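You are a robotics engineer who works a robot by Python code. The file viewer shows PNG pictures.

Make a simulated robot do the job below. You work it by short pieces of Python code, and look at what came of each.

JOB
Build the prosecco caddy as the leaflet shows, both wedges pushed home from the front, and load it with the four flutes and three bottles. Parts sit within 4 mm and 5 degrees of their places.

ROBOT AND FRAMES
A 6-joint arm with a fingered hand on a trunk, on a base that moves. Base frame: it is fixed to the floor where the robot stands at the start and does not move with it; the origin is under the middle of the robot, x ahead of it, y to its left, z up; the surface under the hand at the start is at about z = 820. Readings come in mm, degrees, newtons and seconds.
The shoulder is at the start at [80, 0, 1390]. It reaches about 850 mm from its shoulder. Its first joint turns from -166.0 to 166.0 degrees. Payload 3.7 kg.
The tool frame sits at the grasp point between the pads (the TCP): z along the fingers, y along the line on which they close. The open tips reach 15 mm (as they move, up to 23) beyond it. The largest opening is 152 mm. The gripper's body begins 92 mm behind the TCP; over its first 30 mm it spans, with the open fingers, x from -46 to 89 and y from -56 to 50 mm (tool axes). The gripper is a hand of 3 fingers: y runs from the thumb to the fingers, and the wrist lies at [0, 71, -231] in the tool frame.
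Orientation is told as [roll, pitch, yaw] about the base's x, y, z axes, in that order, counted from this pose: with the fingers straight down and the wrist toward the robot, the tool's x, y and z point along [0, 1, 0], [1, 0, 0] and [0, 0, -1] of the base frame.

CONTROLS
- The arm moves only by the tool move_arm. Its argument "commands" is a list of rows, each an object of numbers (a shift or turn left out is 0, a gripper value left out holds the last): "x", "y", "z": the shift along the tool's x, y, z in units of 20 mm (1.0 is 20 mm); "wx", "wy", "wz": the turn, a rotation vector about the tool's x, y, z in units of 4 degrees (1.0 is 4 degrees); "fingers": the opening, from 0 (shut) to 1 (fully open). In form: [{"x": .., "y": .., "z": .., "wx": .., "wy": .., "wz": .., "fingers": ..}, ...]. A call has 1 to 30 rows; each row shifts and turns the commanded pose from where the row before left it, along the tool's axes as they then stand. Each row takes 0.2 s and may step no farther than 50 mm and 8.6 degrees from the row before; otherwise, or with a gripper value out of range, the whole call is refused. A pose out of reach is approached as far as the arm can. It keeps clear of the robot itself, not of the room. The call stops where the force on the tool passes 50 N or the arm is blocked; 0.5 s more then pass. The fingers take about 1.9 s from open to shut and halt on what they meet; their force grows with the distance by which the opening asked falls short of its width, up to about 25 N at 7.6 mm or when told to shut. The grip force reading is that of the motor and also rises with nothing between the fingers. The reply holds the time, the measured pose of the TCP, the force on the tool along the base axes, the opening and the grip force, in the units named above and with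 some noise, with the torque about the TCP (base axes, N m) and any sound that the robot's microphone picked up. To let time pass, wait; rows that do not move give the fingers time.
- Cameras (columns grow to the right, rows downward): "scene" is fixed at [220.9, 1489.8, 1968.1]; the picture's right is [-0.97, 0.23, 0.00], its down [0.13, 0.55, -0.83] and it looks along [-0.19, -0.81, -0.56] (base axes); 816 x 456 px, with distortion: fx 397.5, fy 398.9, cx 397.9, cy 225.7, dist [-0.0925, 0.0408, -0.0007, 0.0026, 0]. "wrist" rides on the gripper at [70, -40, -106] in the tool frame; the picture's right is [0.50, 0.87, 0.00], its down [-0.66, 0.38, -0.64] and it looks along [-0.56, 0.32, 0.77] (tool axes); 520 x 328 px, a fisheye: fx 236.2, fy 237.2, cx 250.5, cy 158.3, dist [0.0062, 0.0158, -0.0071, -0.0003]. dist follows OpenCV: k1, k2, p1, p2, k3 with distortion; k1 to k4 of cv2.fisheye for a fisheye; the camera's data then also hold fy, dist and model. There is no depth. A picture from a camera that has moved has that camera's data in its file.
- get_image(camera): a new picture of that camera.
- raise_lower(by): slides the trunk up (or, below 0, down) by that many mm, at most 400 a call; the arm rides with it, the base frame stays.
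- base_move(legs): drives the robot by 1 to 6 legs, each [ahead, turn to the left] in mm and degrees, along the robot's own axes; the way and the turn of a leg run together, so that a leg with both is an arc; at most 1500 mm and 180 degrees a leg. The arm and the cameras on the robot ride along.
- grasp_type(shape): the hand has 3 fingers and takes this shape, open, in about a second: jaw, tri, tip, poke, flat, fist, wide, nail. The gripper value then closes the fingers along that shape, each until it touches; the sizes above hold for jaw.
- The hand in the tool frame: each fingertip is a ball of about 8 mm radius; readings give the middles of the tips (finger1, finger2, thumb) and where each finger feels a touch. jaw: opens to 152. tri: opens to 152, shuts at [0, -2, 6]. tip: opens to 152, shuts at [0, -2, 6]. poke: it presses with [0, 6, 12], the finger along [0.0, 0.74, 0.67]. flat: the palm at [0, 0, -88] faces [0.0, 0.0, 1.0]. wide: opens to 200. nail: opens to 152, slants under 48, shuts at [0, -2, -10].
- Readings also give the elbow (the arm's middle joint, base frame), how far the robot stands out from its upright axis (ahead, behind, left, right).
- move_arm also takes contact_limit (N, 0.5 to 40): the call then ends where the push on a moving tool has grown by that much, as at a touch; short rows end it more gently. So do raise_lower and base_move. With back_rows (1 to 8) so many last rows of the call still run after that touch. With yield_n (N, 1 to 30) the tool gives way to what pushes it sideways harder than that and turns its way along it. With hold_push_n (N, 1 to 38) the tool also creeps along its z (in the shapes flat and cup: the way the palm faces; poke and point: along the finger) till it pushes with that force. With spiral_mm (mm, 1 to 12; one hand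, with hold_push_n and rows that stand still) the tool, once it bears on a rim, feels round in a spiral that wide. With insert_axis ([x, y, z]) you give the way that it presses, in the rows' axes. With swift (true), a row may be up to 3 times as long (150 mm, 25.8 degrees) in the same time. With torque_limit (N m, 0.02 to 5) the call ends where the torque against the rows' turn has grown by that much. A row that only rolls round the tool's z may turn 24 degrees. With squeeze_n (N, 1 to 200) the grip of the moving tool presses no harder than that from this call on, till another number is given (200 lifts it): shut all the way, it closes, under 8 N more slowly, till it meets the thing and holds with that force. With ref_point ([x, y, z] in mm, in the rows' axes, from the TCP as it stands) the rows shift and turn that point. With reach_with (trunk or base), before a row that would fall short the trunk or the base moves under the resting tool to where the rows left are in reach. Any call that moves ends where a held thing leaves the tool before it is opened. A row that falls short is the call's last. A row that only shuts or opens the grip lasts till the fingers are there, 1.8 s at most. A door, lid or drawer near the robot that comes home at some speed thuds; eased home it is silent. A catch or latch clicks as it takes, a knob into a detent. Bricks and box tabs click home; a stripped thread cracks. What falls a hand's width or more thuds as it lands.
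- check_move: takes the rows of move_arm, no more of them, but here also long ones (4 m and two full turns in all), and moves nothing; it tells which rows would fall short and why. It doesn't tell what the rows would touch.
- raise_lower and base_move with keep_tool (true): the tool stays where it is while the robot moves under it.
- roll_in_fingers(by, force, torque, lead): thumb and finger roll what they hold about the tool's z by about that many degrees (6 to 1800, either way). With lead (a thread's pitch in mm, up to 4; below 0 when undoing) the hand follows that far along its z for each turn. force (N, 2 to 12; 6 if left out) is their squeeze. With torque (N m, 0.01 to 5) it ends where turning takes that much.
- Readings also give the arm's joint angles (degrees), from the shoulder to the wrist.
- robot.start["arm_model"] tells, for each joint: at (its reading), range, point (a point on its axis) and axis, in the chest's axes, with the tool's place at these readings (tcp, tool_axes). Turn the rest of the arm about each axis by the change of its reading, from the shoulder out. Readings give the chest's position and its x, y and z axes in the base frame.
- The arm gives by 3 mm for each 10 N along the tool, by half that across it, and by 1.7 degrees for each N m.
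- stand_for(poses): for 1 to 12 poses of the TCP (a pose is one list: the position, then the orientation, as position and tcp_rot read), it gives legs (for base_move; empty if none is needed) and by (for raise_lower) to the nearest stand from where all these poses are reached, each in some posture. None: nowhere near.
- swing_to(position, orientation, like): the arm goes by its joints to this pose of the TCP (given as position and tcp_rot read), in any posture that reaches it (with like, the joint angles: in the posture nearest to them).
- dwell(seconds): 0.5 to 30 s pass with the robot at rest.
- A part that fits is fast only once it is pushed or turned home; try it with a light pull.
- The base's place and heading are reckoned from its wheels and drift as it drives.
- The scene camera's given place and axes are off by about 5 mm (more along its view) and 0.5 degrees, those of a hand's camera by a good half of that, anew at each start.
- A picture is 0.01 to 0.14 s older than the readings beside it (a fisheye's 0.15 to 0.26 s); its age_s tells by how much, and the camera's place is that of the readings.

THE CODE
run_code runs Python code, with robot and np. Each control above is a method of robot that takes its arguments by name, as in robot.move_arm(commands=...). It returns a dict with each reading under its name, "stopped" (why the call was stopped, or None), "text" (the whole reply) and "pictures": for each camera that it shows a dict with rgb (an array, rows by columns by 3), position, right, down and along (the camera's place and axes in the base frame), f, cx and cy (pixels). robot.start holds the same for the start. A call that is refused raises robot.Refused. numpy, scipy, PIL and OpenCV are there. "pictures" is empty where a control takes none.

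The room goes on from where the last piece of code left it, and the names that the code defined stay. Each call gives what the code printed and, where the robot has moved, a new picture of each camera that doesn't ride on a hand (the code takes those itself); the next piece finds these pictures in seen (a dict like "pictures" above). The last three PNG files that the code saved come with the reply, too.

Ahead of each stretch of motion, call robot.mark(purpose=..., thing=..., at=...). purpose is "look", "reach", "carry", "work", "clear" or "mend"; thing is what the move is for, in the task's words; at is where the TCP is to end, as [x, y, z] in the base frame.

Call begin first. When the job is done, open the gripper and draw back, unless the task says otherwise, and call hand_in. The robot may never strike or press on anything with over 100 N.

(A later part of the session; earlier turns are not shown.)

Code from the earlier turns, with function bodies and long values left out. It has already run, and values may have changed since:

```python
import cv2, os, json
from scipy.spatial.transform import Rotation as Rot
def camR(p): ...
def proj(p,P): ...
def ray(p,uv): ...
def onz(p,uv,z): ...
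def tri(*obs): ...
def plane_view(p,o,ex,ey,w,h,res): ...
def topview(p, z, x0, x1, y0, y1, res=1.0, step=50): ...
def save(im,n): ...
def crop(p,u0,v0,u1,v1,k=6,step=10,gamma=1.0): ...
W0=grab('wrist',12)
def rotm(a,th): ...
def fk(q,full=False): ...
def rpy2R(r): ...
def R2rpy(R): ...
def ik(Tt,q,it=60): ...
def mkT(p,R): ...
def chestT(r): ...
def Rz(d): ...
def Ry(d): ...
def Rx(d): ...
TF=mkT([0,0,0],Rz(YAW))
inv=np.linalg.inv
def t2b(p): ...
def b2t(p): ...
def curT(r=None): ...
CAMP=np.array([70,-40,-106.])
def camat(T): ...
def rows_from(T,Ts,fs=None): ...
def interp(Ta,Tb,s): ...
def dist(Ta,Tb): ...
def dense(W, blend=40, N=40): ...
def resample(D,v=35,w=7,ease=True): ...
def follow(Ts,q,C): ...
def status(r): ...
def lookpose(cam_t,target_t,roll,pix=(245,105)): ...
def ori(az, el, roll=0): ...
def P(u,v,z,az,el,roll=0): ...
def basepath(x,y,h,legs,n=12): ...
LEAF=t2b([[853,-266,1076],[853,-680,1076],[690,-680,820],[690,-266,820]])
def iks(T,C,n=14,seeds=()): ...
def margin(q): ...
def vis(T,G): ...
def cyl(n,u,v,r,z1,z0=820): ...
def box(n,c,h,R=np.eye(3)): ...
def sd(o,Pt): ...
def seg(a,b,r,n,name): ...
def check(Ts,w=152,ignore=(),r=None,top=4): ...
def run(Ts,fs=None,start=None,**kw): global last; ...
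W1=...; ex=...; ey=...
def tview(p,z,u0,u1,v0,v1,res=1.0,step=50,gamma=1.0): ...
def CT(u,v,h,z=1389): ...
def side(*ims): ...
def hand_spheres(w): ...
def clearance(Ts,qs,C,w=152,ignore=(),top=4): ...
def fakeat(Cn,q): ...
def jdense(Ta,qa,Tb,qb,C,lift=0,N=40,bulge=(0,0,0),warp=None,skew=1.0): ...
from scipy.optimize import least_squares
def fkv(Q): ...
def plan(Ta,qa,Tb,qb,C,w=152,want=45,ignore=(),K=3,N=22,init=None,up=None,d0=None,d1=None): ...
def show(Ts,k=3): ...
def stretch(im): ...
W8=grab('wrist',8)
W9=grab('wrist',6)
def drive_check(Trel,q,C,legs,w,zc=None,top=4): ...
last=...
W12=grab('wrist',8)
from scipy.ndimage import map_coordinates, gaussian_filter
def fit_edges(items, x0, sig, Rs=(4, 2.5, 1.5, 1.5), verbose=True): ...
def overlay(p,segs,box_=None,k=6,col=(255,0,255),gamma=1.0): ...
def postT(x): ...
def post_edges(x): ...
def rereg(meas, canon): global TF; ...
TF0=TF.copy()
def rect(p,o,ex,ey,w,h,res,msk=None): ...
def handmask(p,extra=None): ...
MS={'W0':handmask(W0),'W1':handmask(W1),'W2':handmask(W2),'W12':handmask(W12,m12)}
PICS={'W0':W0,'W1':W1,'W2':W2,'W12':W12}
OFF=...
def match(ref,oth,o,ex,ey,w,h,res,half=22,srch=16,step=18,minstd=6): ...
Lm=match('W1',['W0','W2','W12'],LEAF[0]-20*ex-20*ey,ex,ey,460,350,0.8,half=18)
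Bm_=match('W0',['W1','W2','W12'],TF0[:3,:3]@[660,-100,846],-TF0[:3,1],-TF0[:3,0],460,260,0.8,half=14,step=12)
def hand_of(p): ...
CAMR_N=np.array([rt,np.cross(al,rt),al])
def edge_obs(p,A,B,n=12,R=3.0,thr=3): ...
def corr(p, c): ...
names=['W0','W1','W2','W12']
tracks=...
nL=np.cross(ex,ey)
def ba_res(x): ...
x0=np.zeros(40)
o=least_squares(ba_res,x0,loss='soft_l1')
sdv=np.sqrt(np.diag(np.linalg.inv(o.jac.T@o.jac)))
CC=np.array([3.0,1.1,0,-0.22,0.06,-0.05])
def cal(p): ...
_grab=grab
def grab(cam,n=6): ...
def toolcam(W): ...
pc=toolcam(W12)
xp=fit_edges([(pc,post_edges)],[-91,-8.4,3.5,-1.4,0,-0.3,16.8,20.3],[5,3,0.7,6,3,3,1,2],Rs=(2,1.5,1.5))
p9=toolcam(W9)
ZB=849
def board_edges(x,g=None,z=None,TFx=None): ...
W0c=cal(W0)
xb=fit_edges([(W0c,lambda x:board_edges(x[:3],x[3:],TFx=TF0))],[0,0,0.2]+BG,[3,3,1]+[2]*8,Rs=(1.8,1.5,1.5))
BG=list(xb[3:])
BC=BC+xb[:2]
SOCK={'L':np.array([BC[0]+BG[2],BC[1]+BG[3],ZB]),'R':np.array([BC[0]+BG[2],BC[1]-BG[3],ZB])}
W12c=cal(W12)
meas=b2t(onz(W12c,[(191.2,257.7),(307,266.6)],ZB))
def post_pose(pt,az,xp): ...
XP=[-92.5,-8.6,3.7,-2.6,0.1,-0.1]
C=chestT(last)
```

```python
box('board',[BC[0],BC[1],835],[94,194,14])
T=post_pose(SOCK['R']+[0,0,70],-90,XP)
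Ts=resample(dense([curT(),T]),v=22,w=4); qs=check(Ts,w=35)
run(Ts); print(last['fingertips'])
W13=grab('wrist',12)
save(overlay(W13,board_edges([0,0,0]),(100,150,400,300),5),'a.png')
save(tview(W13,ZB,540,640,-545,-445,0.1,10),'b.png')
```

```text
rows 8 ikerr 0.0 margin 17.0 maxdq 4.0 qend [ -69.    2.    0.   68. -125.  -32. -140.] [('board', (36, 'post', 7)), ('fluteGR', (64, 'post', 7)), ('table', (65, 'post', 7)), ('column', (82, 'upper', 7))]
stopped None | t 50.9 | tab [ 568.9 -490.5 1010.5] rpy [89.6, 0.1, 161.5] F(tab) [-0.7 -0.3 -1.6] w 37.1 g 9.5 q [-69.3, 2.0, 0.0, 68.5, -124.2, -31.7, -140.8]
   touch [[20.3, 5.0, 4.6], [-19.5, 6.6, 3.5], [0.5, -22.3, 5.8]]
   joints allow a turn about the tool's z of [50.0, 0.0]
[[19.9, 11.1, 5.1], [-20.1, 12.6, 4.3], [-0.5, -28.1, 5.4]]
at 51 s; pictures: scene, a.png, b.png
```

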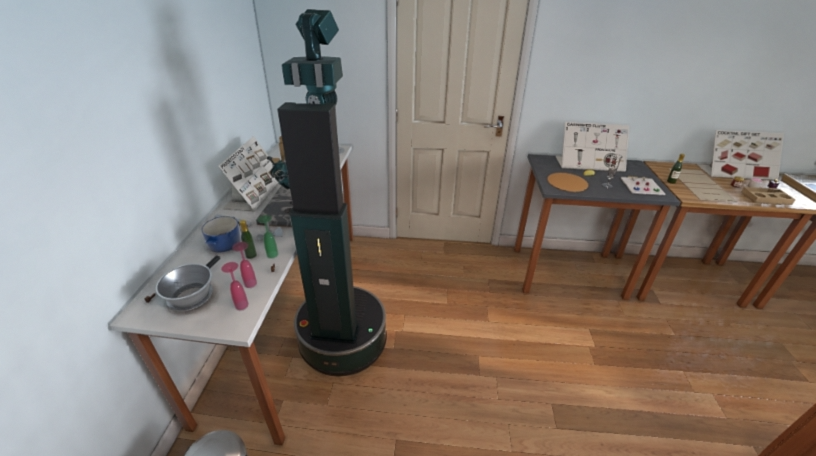

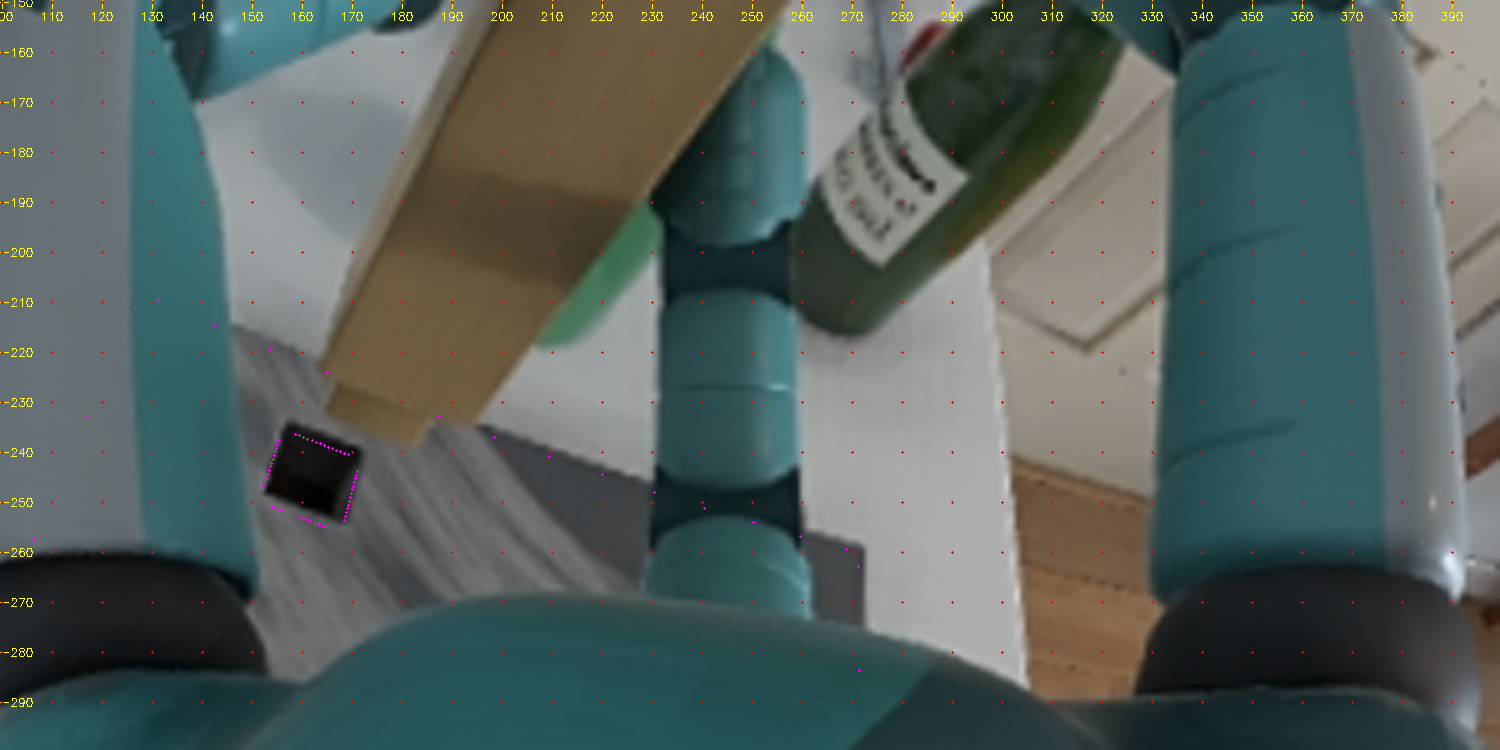

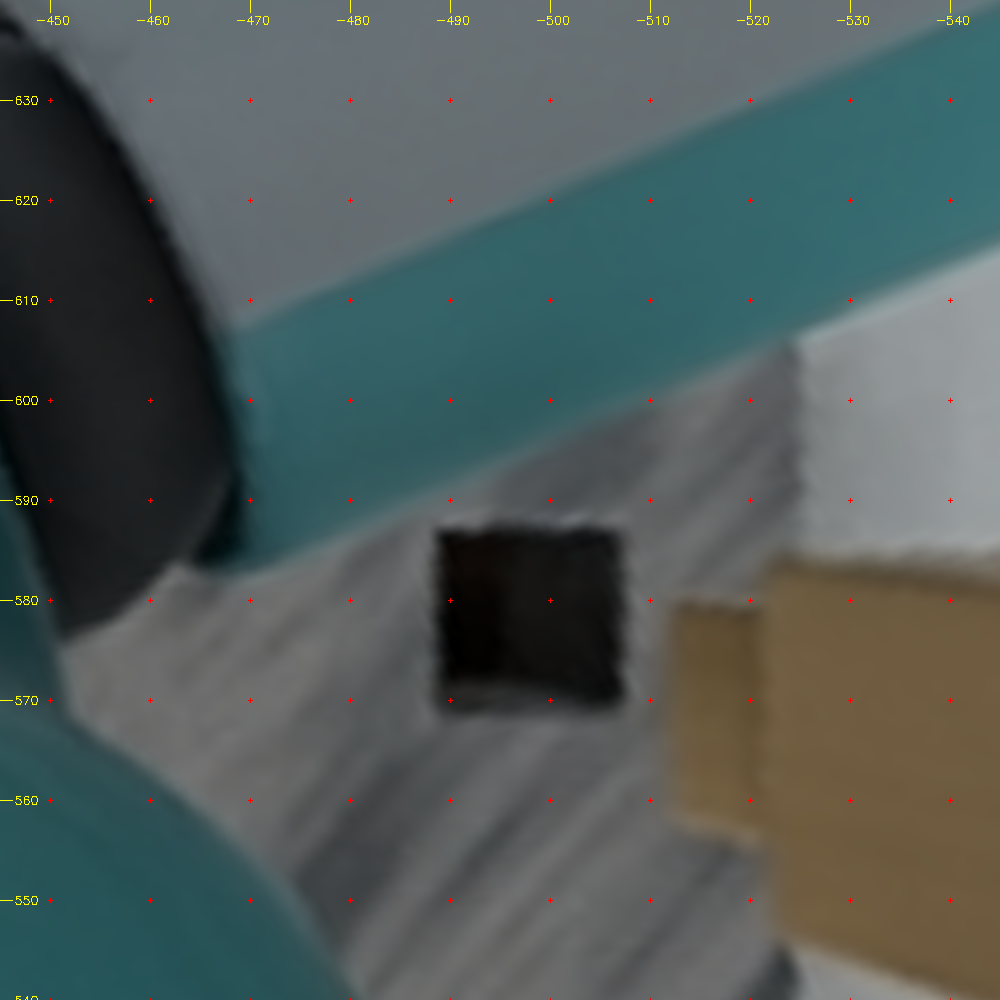

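```python
last=robot.raise_lower(by=-39); status(last)
W14=grab('wrist',12)
Tp=inv(TF)@curT()@postT(XP); print('tip',(Tp@[-20.5,0,0,1]).round(1)); print(Tp[:3,:3].round(3))
save(tview(W14,850,540,640,-545,-445,0.1,10),'b.png')
save(crop(W14,145,200,215,260,16,5,0.7),'a.png')
xp=fit_edges([(toolcam(W14),post_edges)],[-90.4,-9,2.2,-1.6,0.28,-0.15,16.9,20.2],[5,3,0.7,6,3,3,1,2],Rs=(2,1.5,1.5))
```

```text
stopped None | t 52.0 | tab [ 567.7 -491.9  972.9] rpy [90.0, 0.2, 161.5] F(tab) [-0.3 -0.3  1.6] w 36.8 g 8.7 q [-69.2, 2.4, 0.0, 67.0, -126.3, -32.6, -138.8]
   touch [[19.5, 4.6, 5.3], [-20.0, 6.2, 5.3], [0.4, -21.9, 6.3]]
tip [ 576.8 -495.3  859.9    1. ]
[[-0.002 -1.    -0.   ]
 [ 0.002  0.    -1.   ]
 [ 1.    -0.002  0.002]]
fit [-88.59  -9.02   1.39  -1.5   -0.18  -0.12  17.52  19.09] sd [0.96 0.16 0.59 0.2  0.28 0.08 0.3  0.48] rms px 0.41 n 78
at 52 s; pictures: scene, b.png, a.png
```

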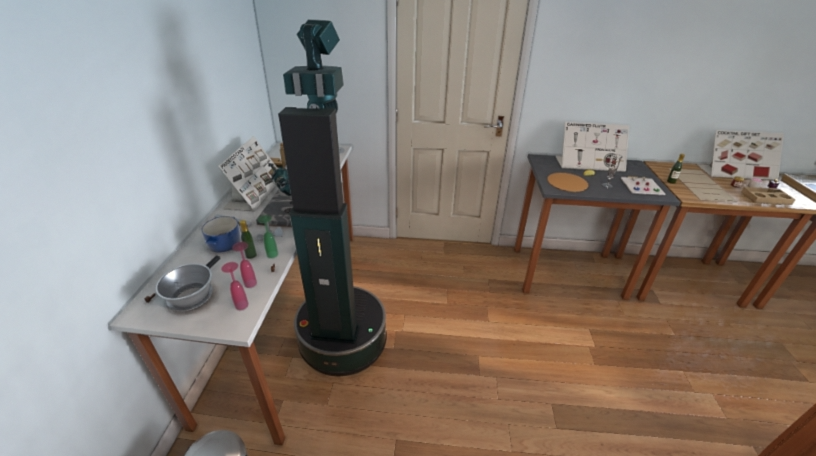

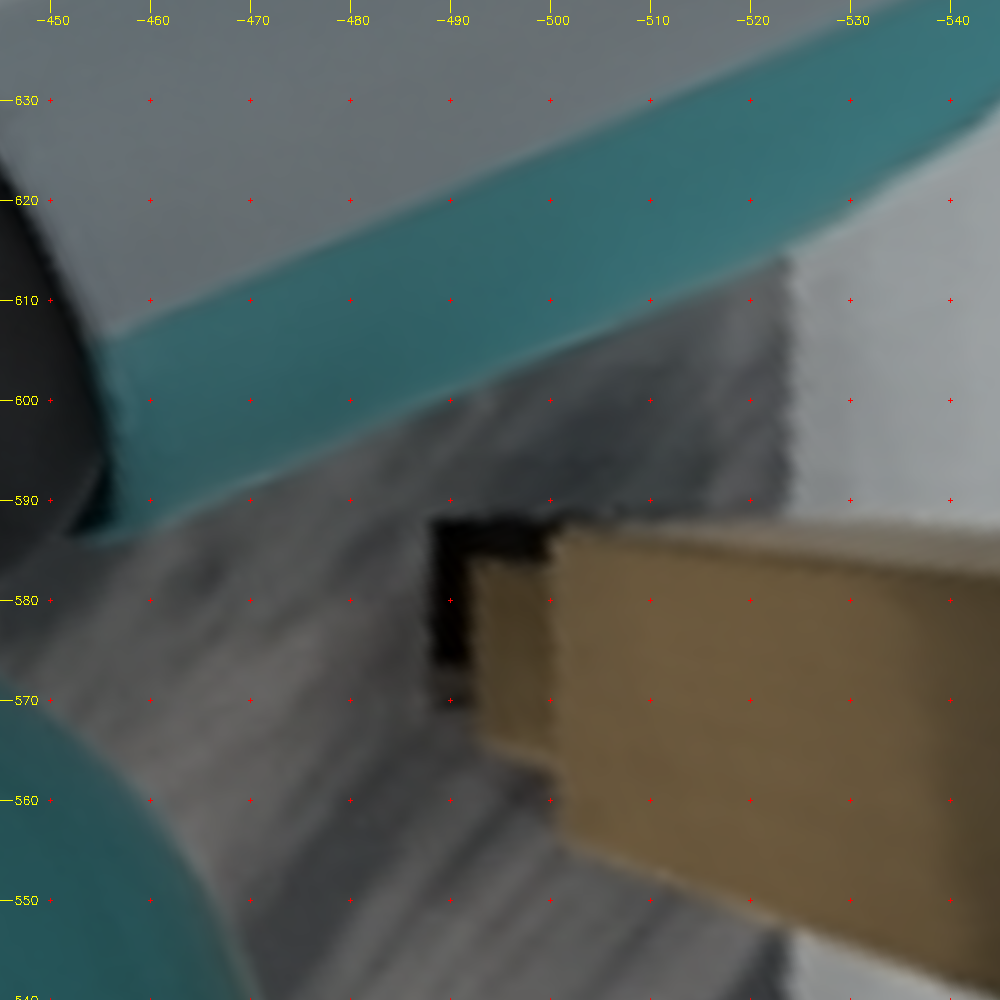

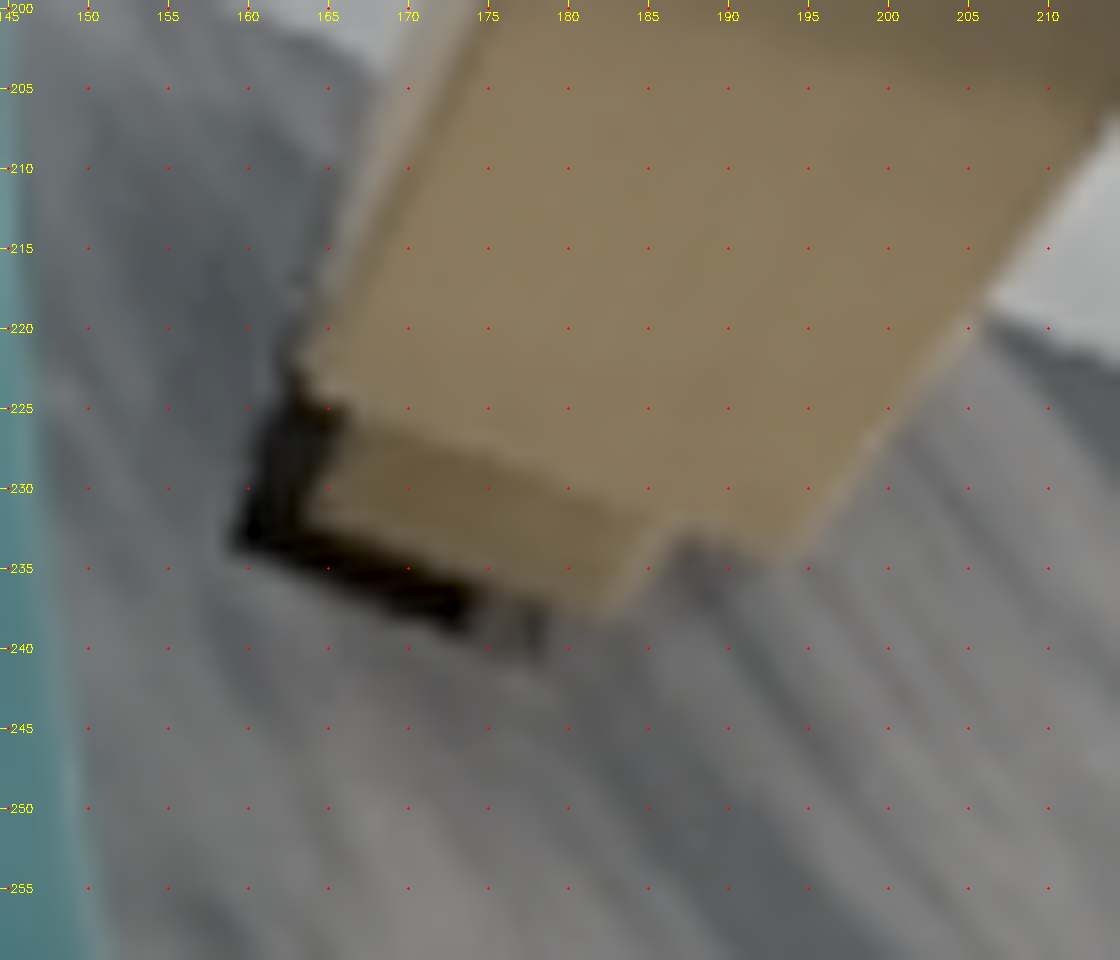

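```python
def shifted(T,d,yaw=0,about=None):
    # shift along the table axes; yaw about the vertical through the point 'about' (table frame)
    Tt=inv(TF)@T; c=Tt[:3,3] if about is None else np.array(about,float)
    M=mkT(c+np.array(d,float),Rz(yaw))@mkT(-c,np.eye(3)); return TF@M@Tt
Tc=curT(); tip=(Tp@[-20.5,0,0,1])[:3]
Ts=[shifted(Tc,[1.7,-2.4,-dz],-0.8,tip) for dz in (3,7,11,15,19,23,27,31,35)]
run(Ts,contact_limit=4); print(last['fingertips'])
W15=grab('wrist',8)
save(crop(W15,145,190,215,250,16,5,0.7),'a.png')
```

```text
stopped stopped in row 3: the force on the tool changed by as much as was asked; the commanded pose now lies on the row's line, as far along as the tool got | t 53.0 | tab [ 569.3 -492.3  972.8] rpy [89.9, 0.1, 161.0] F(tab) [-0.5  0.4  1. ] w 36.9 g 9.1 q [-69.2, 3.1, 0.0, 66.3, -125.6, -32.8, -139.4]
   touch [[19.1, 5.2, 4.5], [-20.5, 6.3, 5.7], [0.3, -23.1, 5.8]]
   joints allow a turn about the tool's z of [50.0, 0.0]
   stopped in row 3 the force on the tool changed by as much as was asked; the commanded pose now lies on the row's line, as far along as the tool got
[[19.2, 11.3, 4.6], [-20.3, 10.8, 4.0], [-0.5, -28.1, 5.4]]
at 53 s; pictures: scene, a.png
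```

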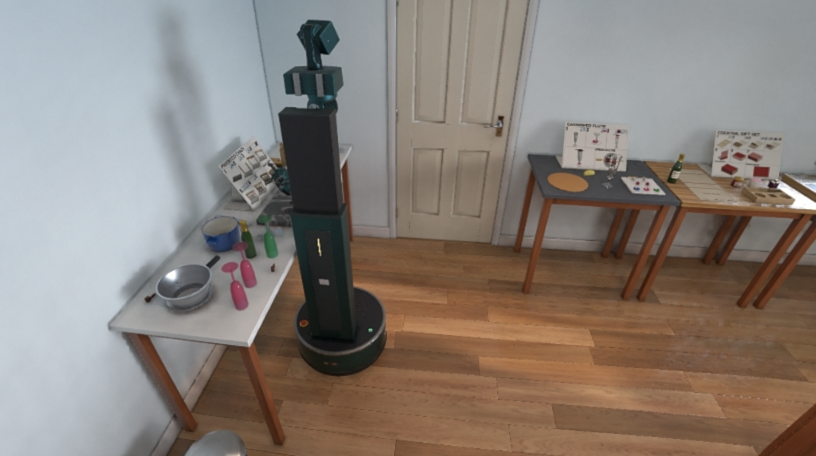

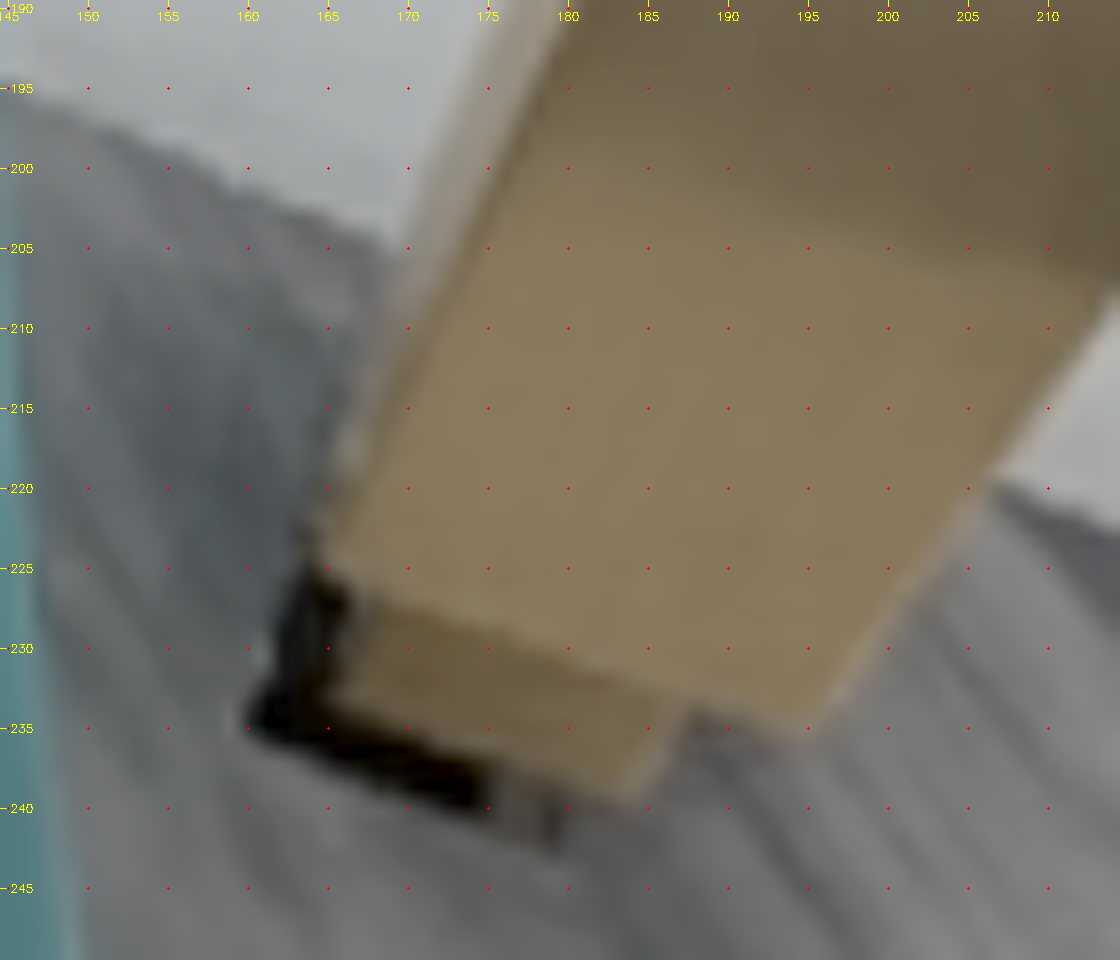

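```python
def balls(W,tips,c,r=8,k=8,half=28):
    p=camat(np.eye(4)); p['position']=CAMP; p['right'],p['down'],p['along']=CAMR_N; p=corr(p,c); p['rgb']=W['rgb']; ims=[]
    for t in tips:
        t=np.array(t,float); d=t-p['position']; d/=np.linalg.norm(d); a=np.cross(d,[0,0,1.]); a/=np.linalg.norm(a); b=np.cross(d,a)
        ring=proj(p,t+r*(np.cos(np.linspace(0,6.283,40))[:,None]*a+np.sin(np.linspace(0,6.283,40))[:,None]*b))
        m=proj(camat(np.eye(4)),t).round().astype(int); bx=(m[0]-half,m[1]-half,m[0]+half,m[1]+half); im=crop(p,*bx,k,10,0.7).copy()
        for q in (ring-bx[:2]+.5)*k: cv2.circle(im,(int(q[0]),int(q[1])),1,(255,0,255),-1)
        ims.append(im)
    return side(*ims)
tipsO=[[72.6,42.5,5.9],[-72.6,42.5,6.1],[0,-84.1,5.9]]
save(np.vstack([balls(W1,tipsO,CC),balls(W1,tipsO,CC+[0,0,-8,0,0,0])]),'a.png')
tips4=[[33.5,19.1,6.2],[-33.1,19.2,6.2],[0,-37.9,7]]
save(np.vstack([balls(W8,tips4,CC),balls(W8,tips4,CC+[0,0,-8,0,0,0])]),'b.png')
```

```text
at 53 s; pictures: a.png, b.png
```

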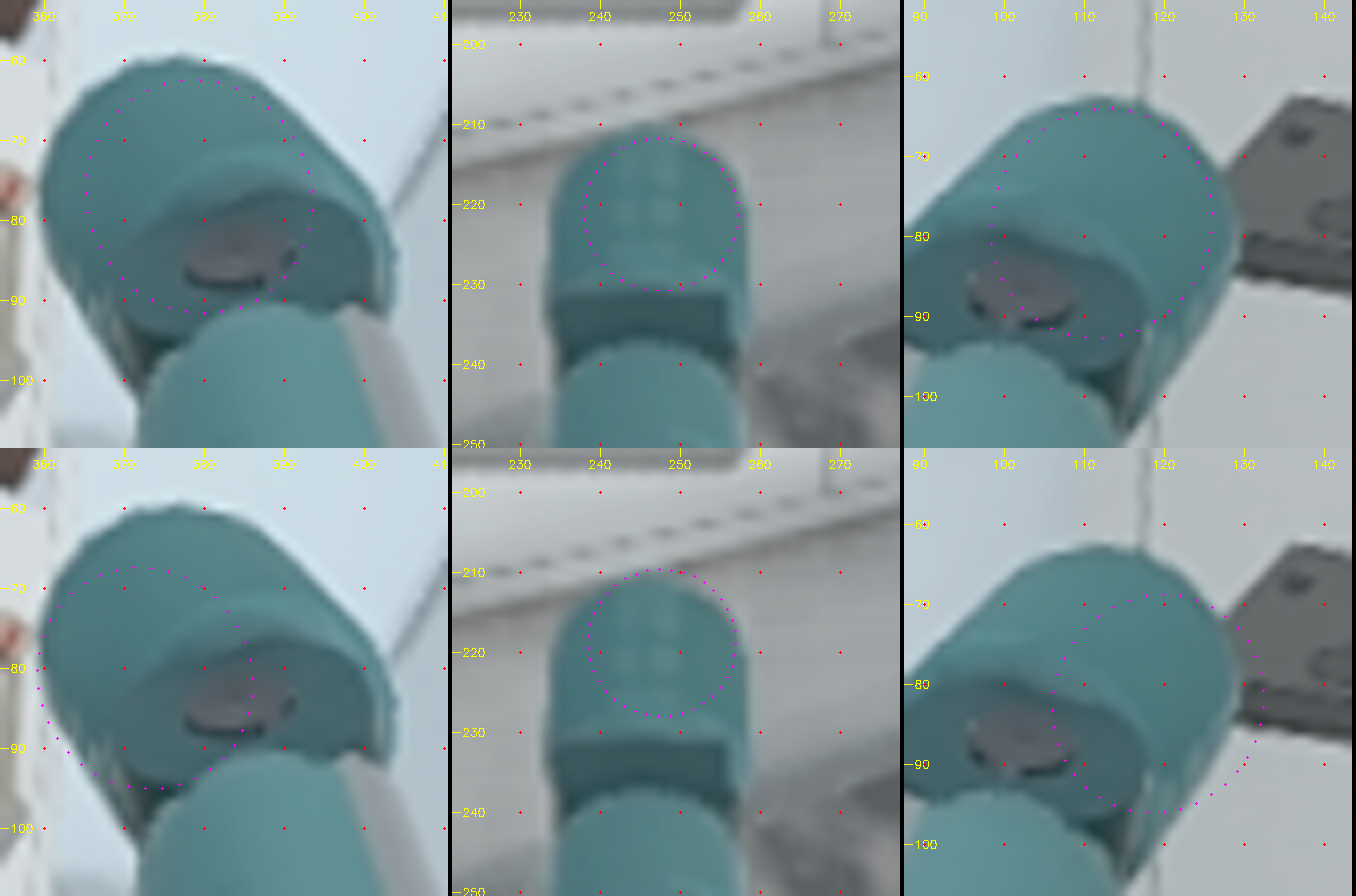

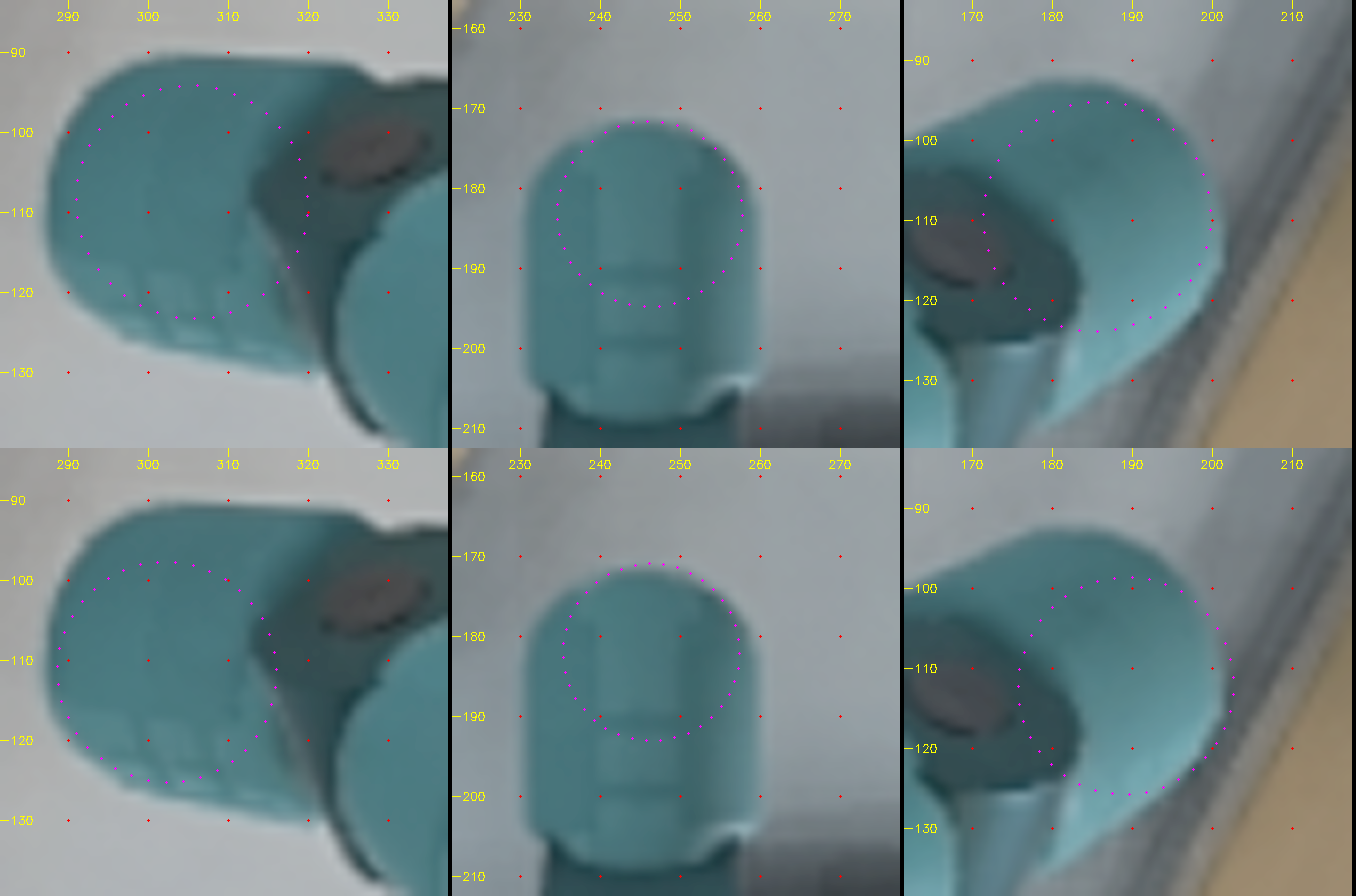

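```python
ZB=860
T=shifted(Tc,[3.5,3.6,2.5],-0.5,tip)
run([shifted(curT(),[0,0,2.5]),T])
W16=grab('wrist',10)
save(side(tview(W16,ZB,555,605,-515,-465,0.07,5,0.7),tview(W14,ZB,555,605,-515,-465,0.07,5,0.7)),'a.png')
print(b2t(W16['position']))
```

```text
stopped None | t 53.9 | tab [ 571.9 -490.6  975.1] rpy [89.8, 0.1, 161.0] F(tab) [ 1.1  0.3 -0.9] w 36.9 g 9.2 q [-69.9, 3.0, 0.0, 67.0, -123.9, -33.1, -141.0]
   touch [[18.1, 5.3, 4.9], [-19.3, 5.0, 5.1], [-0.5, -23.0, 5.7]]
   joints allow a turn about the tool's z of [50.0, -10.0]
[ 606.27637262 -381.85942992 1046.26566178]
at 54 s; pictures: scene, a.png
```

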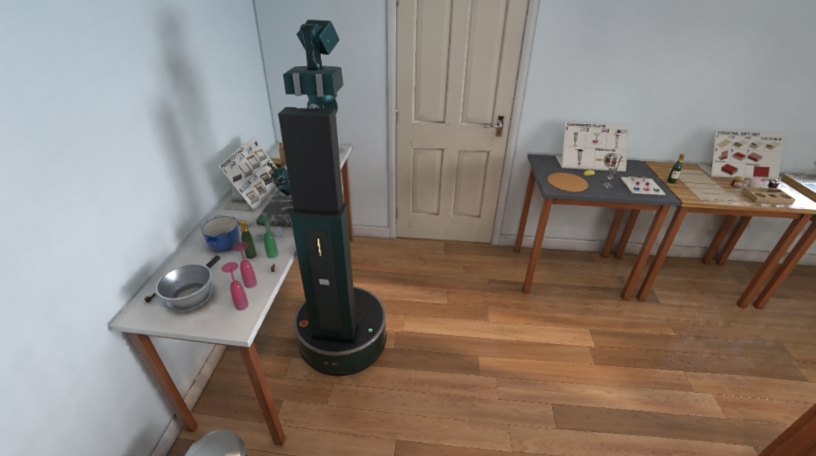

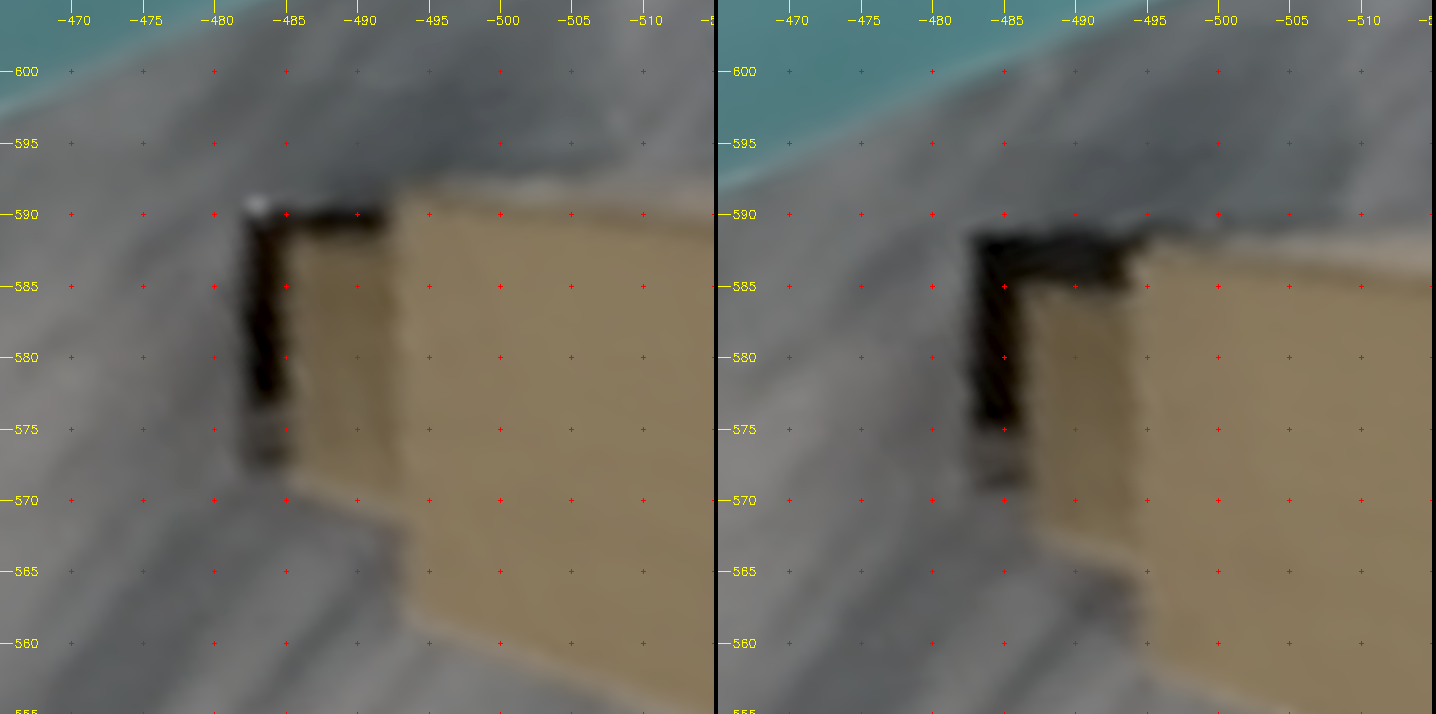

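```python
Tc=curT()
Ts=[shifted(Tc,[0.8,1.5,-dz]) for dz in (0,1.5,3.5,7,11,15,19,23,27)]
run(Ts,contact_limit=4); print(last['fingertips'])
W17=grab('wrist',8)
save(side(tview(W17,ZB,555,605,-515,-465,0.07,5,0.7),crop(W17,145,190,215,250,10,5,0.7)),'a.png')
```

```text
stopped None | t 56.2 | tab [ 573.1 -488.3  949. ] rpy [90.0, 0.2, 161.0] F(tab) [-0.5 -1.5  2.6] w 37.1 g 9.1 q [-70.4, 6.3, 0.0, 55.9, -132.1, -38.4, -130.9]
   touch [[19.2, 4.6, 4.8], [-20.2, 5.0, 5.2], [-0.1, -23.1, 5.9]]
   joints allow a turn about the tool's z of [30.0, -10.0]
[[18.7, 10.8, 3.5], [-19.9, 12.0, 4.2], [-0.5, -28.1, 5.4]]
at 56 s; pictures: scene, a.png
```

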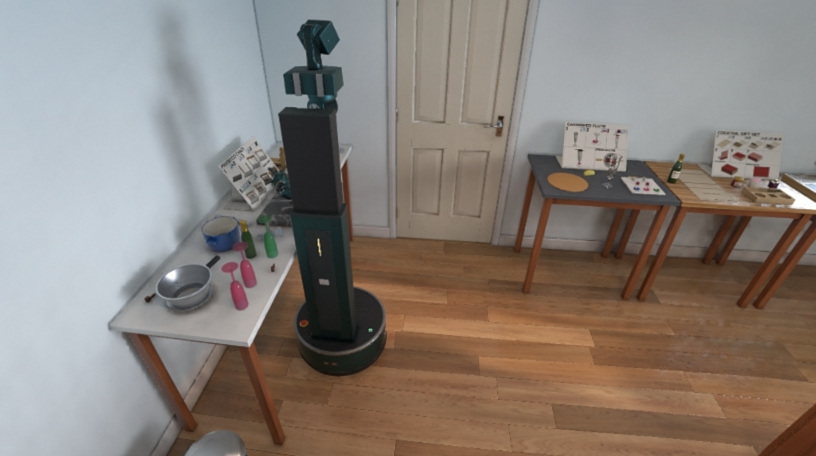

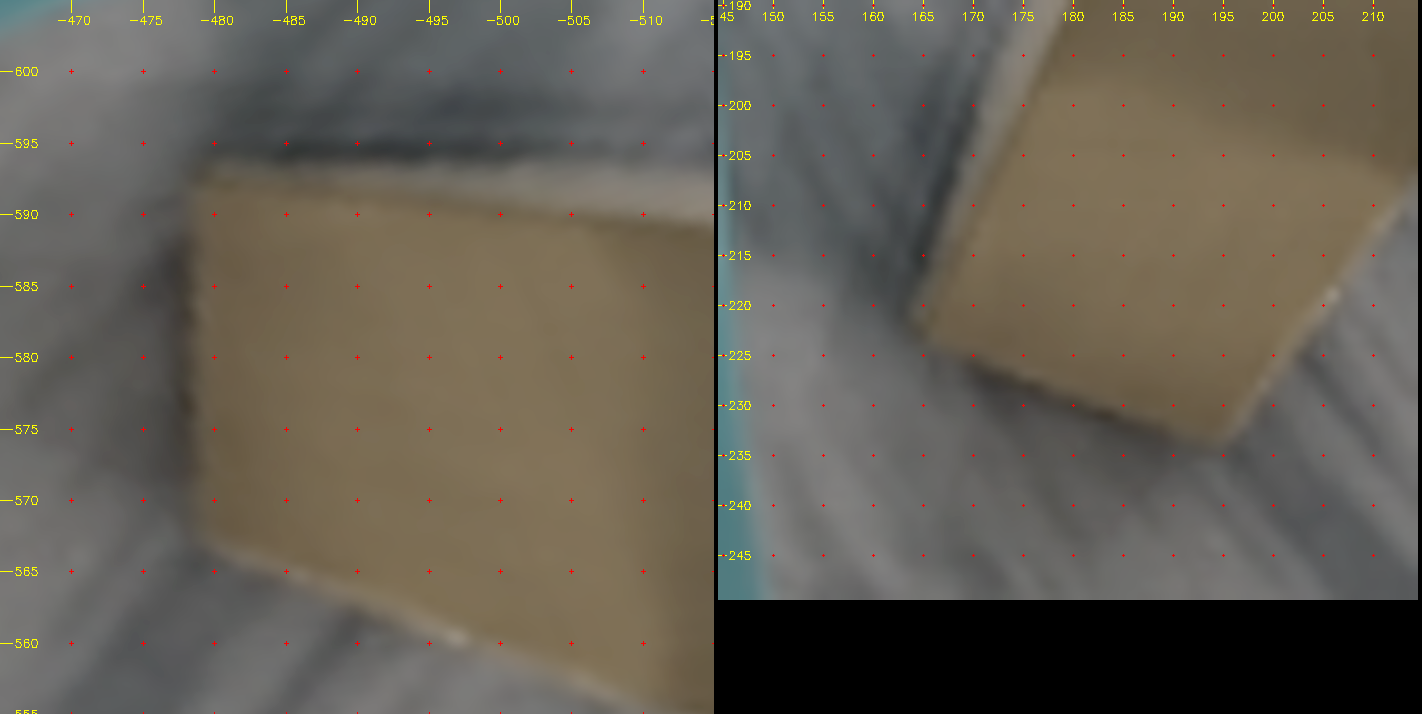

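```python
robot.mark(purpose='work',thing='right post',at=np.round(last['position']).tolist())
Tc=curT()
run([shifted(Tc,[0,0,-dz]) for dz in (1,2,3,4,5)],contact_limit=9); print(last['fingertips'])
z1=last['position'][2]
Tc=curT()
run([shifted(Tc,[0,0,dz]) for dz in (1.5,3,4.5,6)]+[shifted(Tc,[0,0,6])]*2); print(last['fingertips'])
W18=grab('wrist',8)
save(side(tview(W18,ZB,555,605,-515,-465,0.07,5,0.7),crop(W18,145,190,215,250,10,5,0.7)),'a.png')
```

```text
stopped None | t 57.7 | tab [ 572.1 -488.8  947.4] rpy [90.5, 0.2, 160.8] F(tab) [-2.4 -1.1  9. ] w 36.1 g 9.2 q [-70.3, 7.1, 0.0, 53.9, -133.5, -39.5, -129.5]
   touch [[19.7, 5.3, 5.2], [-19.8, 6.5, 5.4], [0.2, -22.9, 6.3]]
   joints allow a turn about the tool's z of [30.0, -10.0]
[[20.0, 11.4, 5.6], [-20.3, 11.7, 4.3], [-0.5, -28.1, 5.4]]
stopped None | t 59.4 | tab [ 572.2 -488.8  949.3] rpy [90.0, 0.2, 160.8] F(tab) [-0.3 -1.2  0.6] w 36.6 g 8.8 q [-70.5, 6.3, 0.0, 55.9, -131.7, -38.6, -131.2]
   mean force [-1.11, -0.33, 1.35]
   touch [[18.6, 4.9, 4.6], [-19.9, 5.8, 4.9], [0.0, -22.3, 5.9]]
   joints allow a turn about the tool's z of [30.0, -10.0]
[[19.4, 10.2, 4.1], [-21.0, 12.0, 4.9], [-0.5, -28.1, 5.4]]
at 59 s; pictures: scene, a.png
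```

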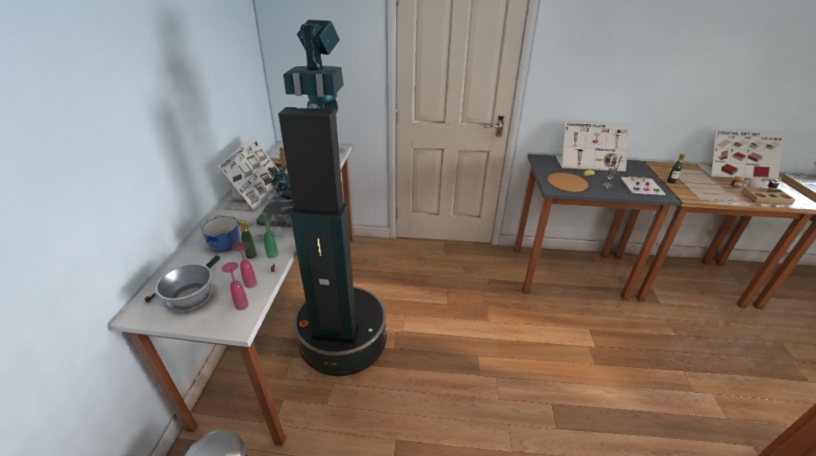

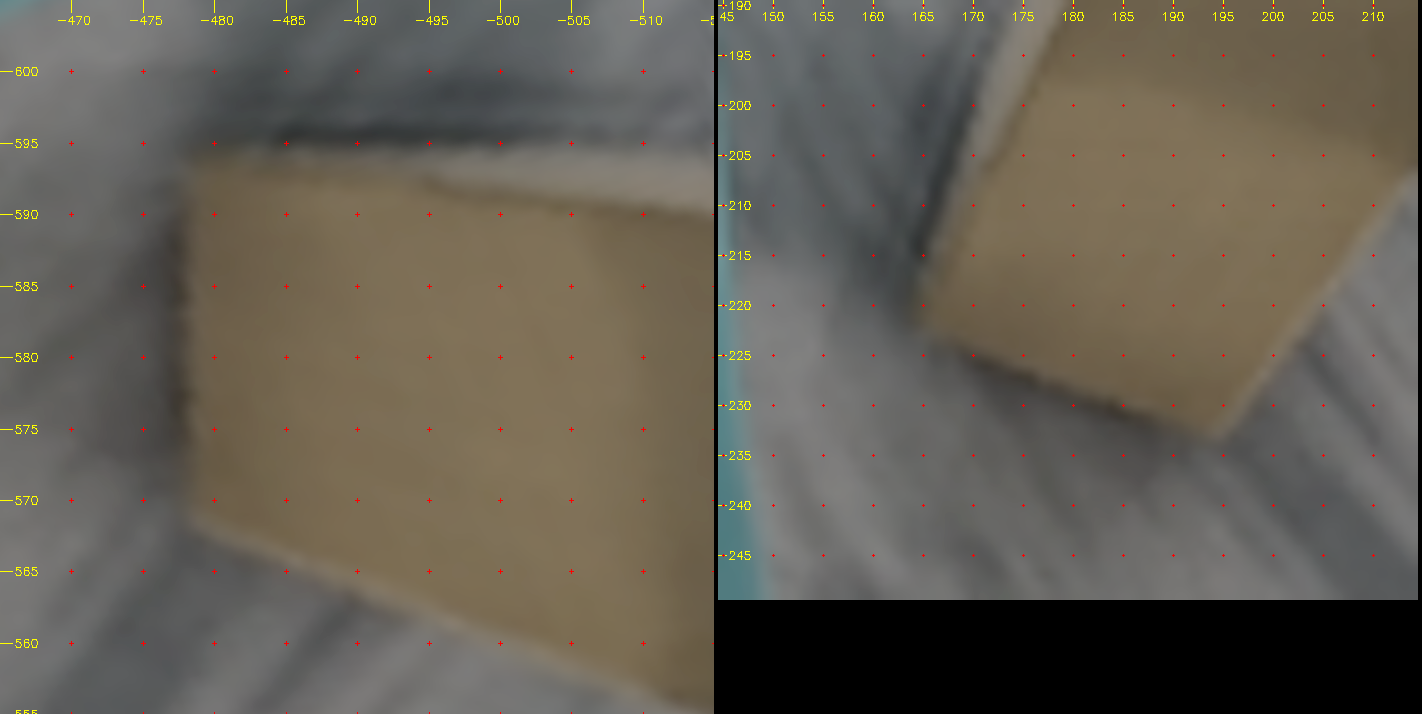

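```python
Tc=curT()
run([shifted(Tc,[0,0,dz]) for dz in (2,4,5.5)]+[shifted(Tc,[0,0,5.5])]*3); print(last['fingertips'])
W19=grab('wrist',8)
save(side(tview(W19,ZB,555,605,-515,-465,0.07,5,0.7),crop(W19,145,190,215,250,10,5,0.7)),'a.png')
```

```text
stopped None | t 61.1 | tab [ 574.2 -488.5  954.5] rpy [90.0, 0.1, 160.8] F(tab) [-0.2 -0.8 -1.7] w 36.7 g 9.1 q [-70.5, 5.6, 0.0, 58.2, -130.2, -37.4, -133.1]
   mean force [-0.46, 0.02, -1.48]
   touch [[18.6, 5.1, 5.3], [-20.2, 5.7, 5.1], [-0.1, -22.9, 6.1]]
   joints allow a turn about the tool's z of [30.0, -10.0]
[[19.5, 11.6, 5.5], [-20.1, 11.7, 3.7], [-0.5, -28.1, 5.4]]
at 61 s; pictures: scene, a.png
```

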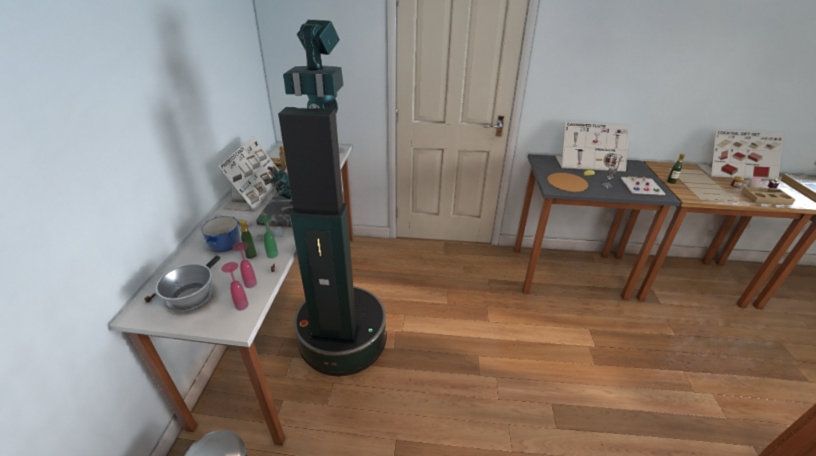

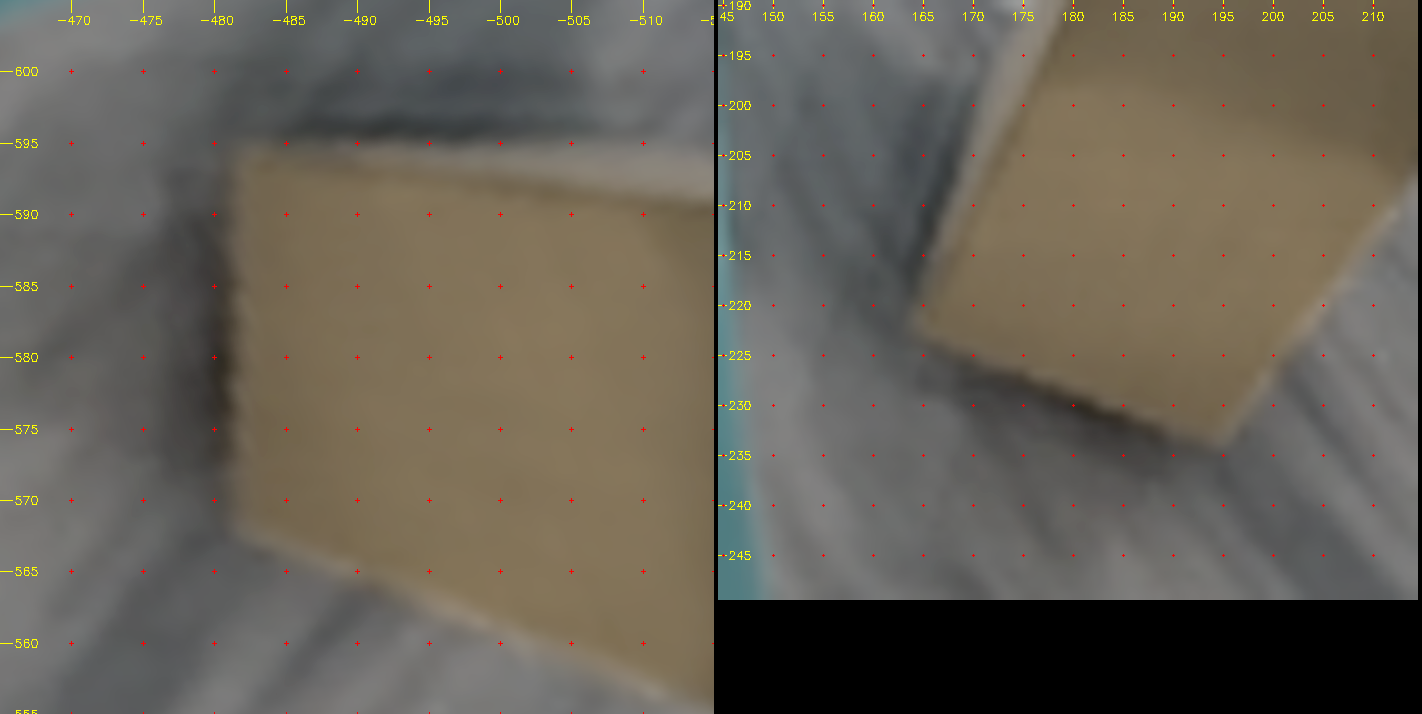

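```python
Tc=curT()
run([shifted(Tc,[-0.5,0,-dz]) for dz in (3,6,8.5)]+[shifted(Tc,[-0.5,0,-8.5])]*2)
T_R=curT()
save(cv2.resize(W13['rgb'],None,fx=3,fy=3,interpolation=cv2.INTER_CUBIC),'w.png')
TFn=TF.copy(); TF=TF0.copy()
save(side(tview(W0c,847,540,900,-900,-660,0.4,20,0.7),tview(cal(W1),847,540,900,-900,-660,0.4,20,0.7)),'a.png'); TF=TFn
save(crop(W0,175,190,240,260,16,5,0.7),'b.png')
```

```text
stopped None | t 62.6 | tab [ 572.5 -489.4  946.6] rpy [90.2, 0.3, 160.7] F(tab) [-2.   0.2  4.2] w 36.5 g 8.7 q [-70.4, 6.7, 0.0, 54.9, -132.5, -39.1, -130.3]
   mean force [-1.38, -0.41, 3.32]
   touch [[19.9, 4.7, 5.0], [-19.9, 6.8, 5.0], [-0.4, -22.1, 5.8]]
   joints allow a turn about the tool's z of [30.0, -20.0]
at 63 s; pictures: scene, w.png, a.png, b.png
```

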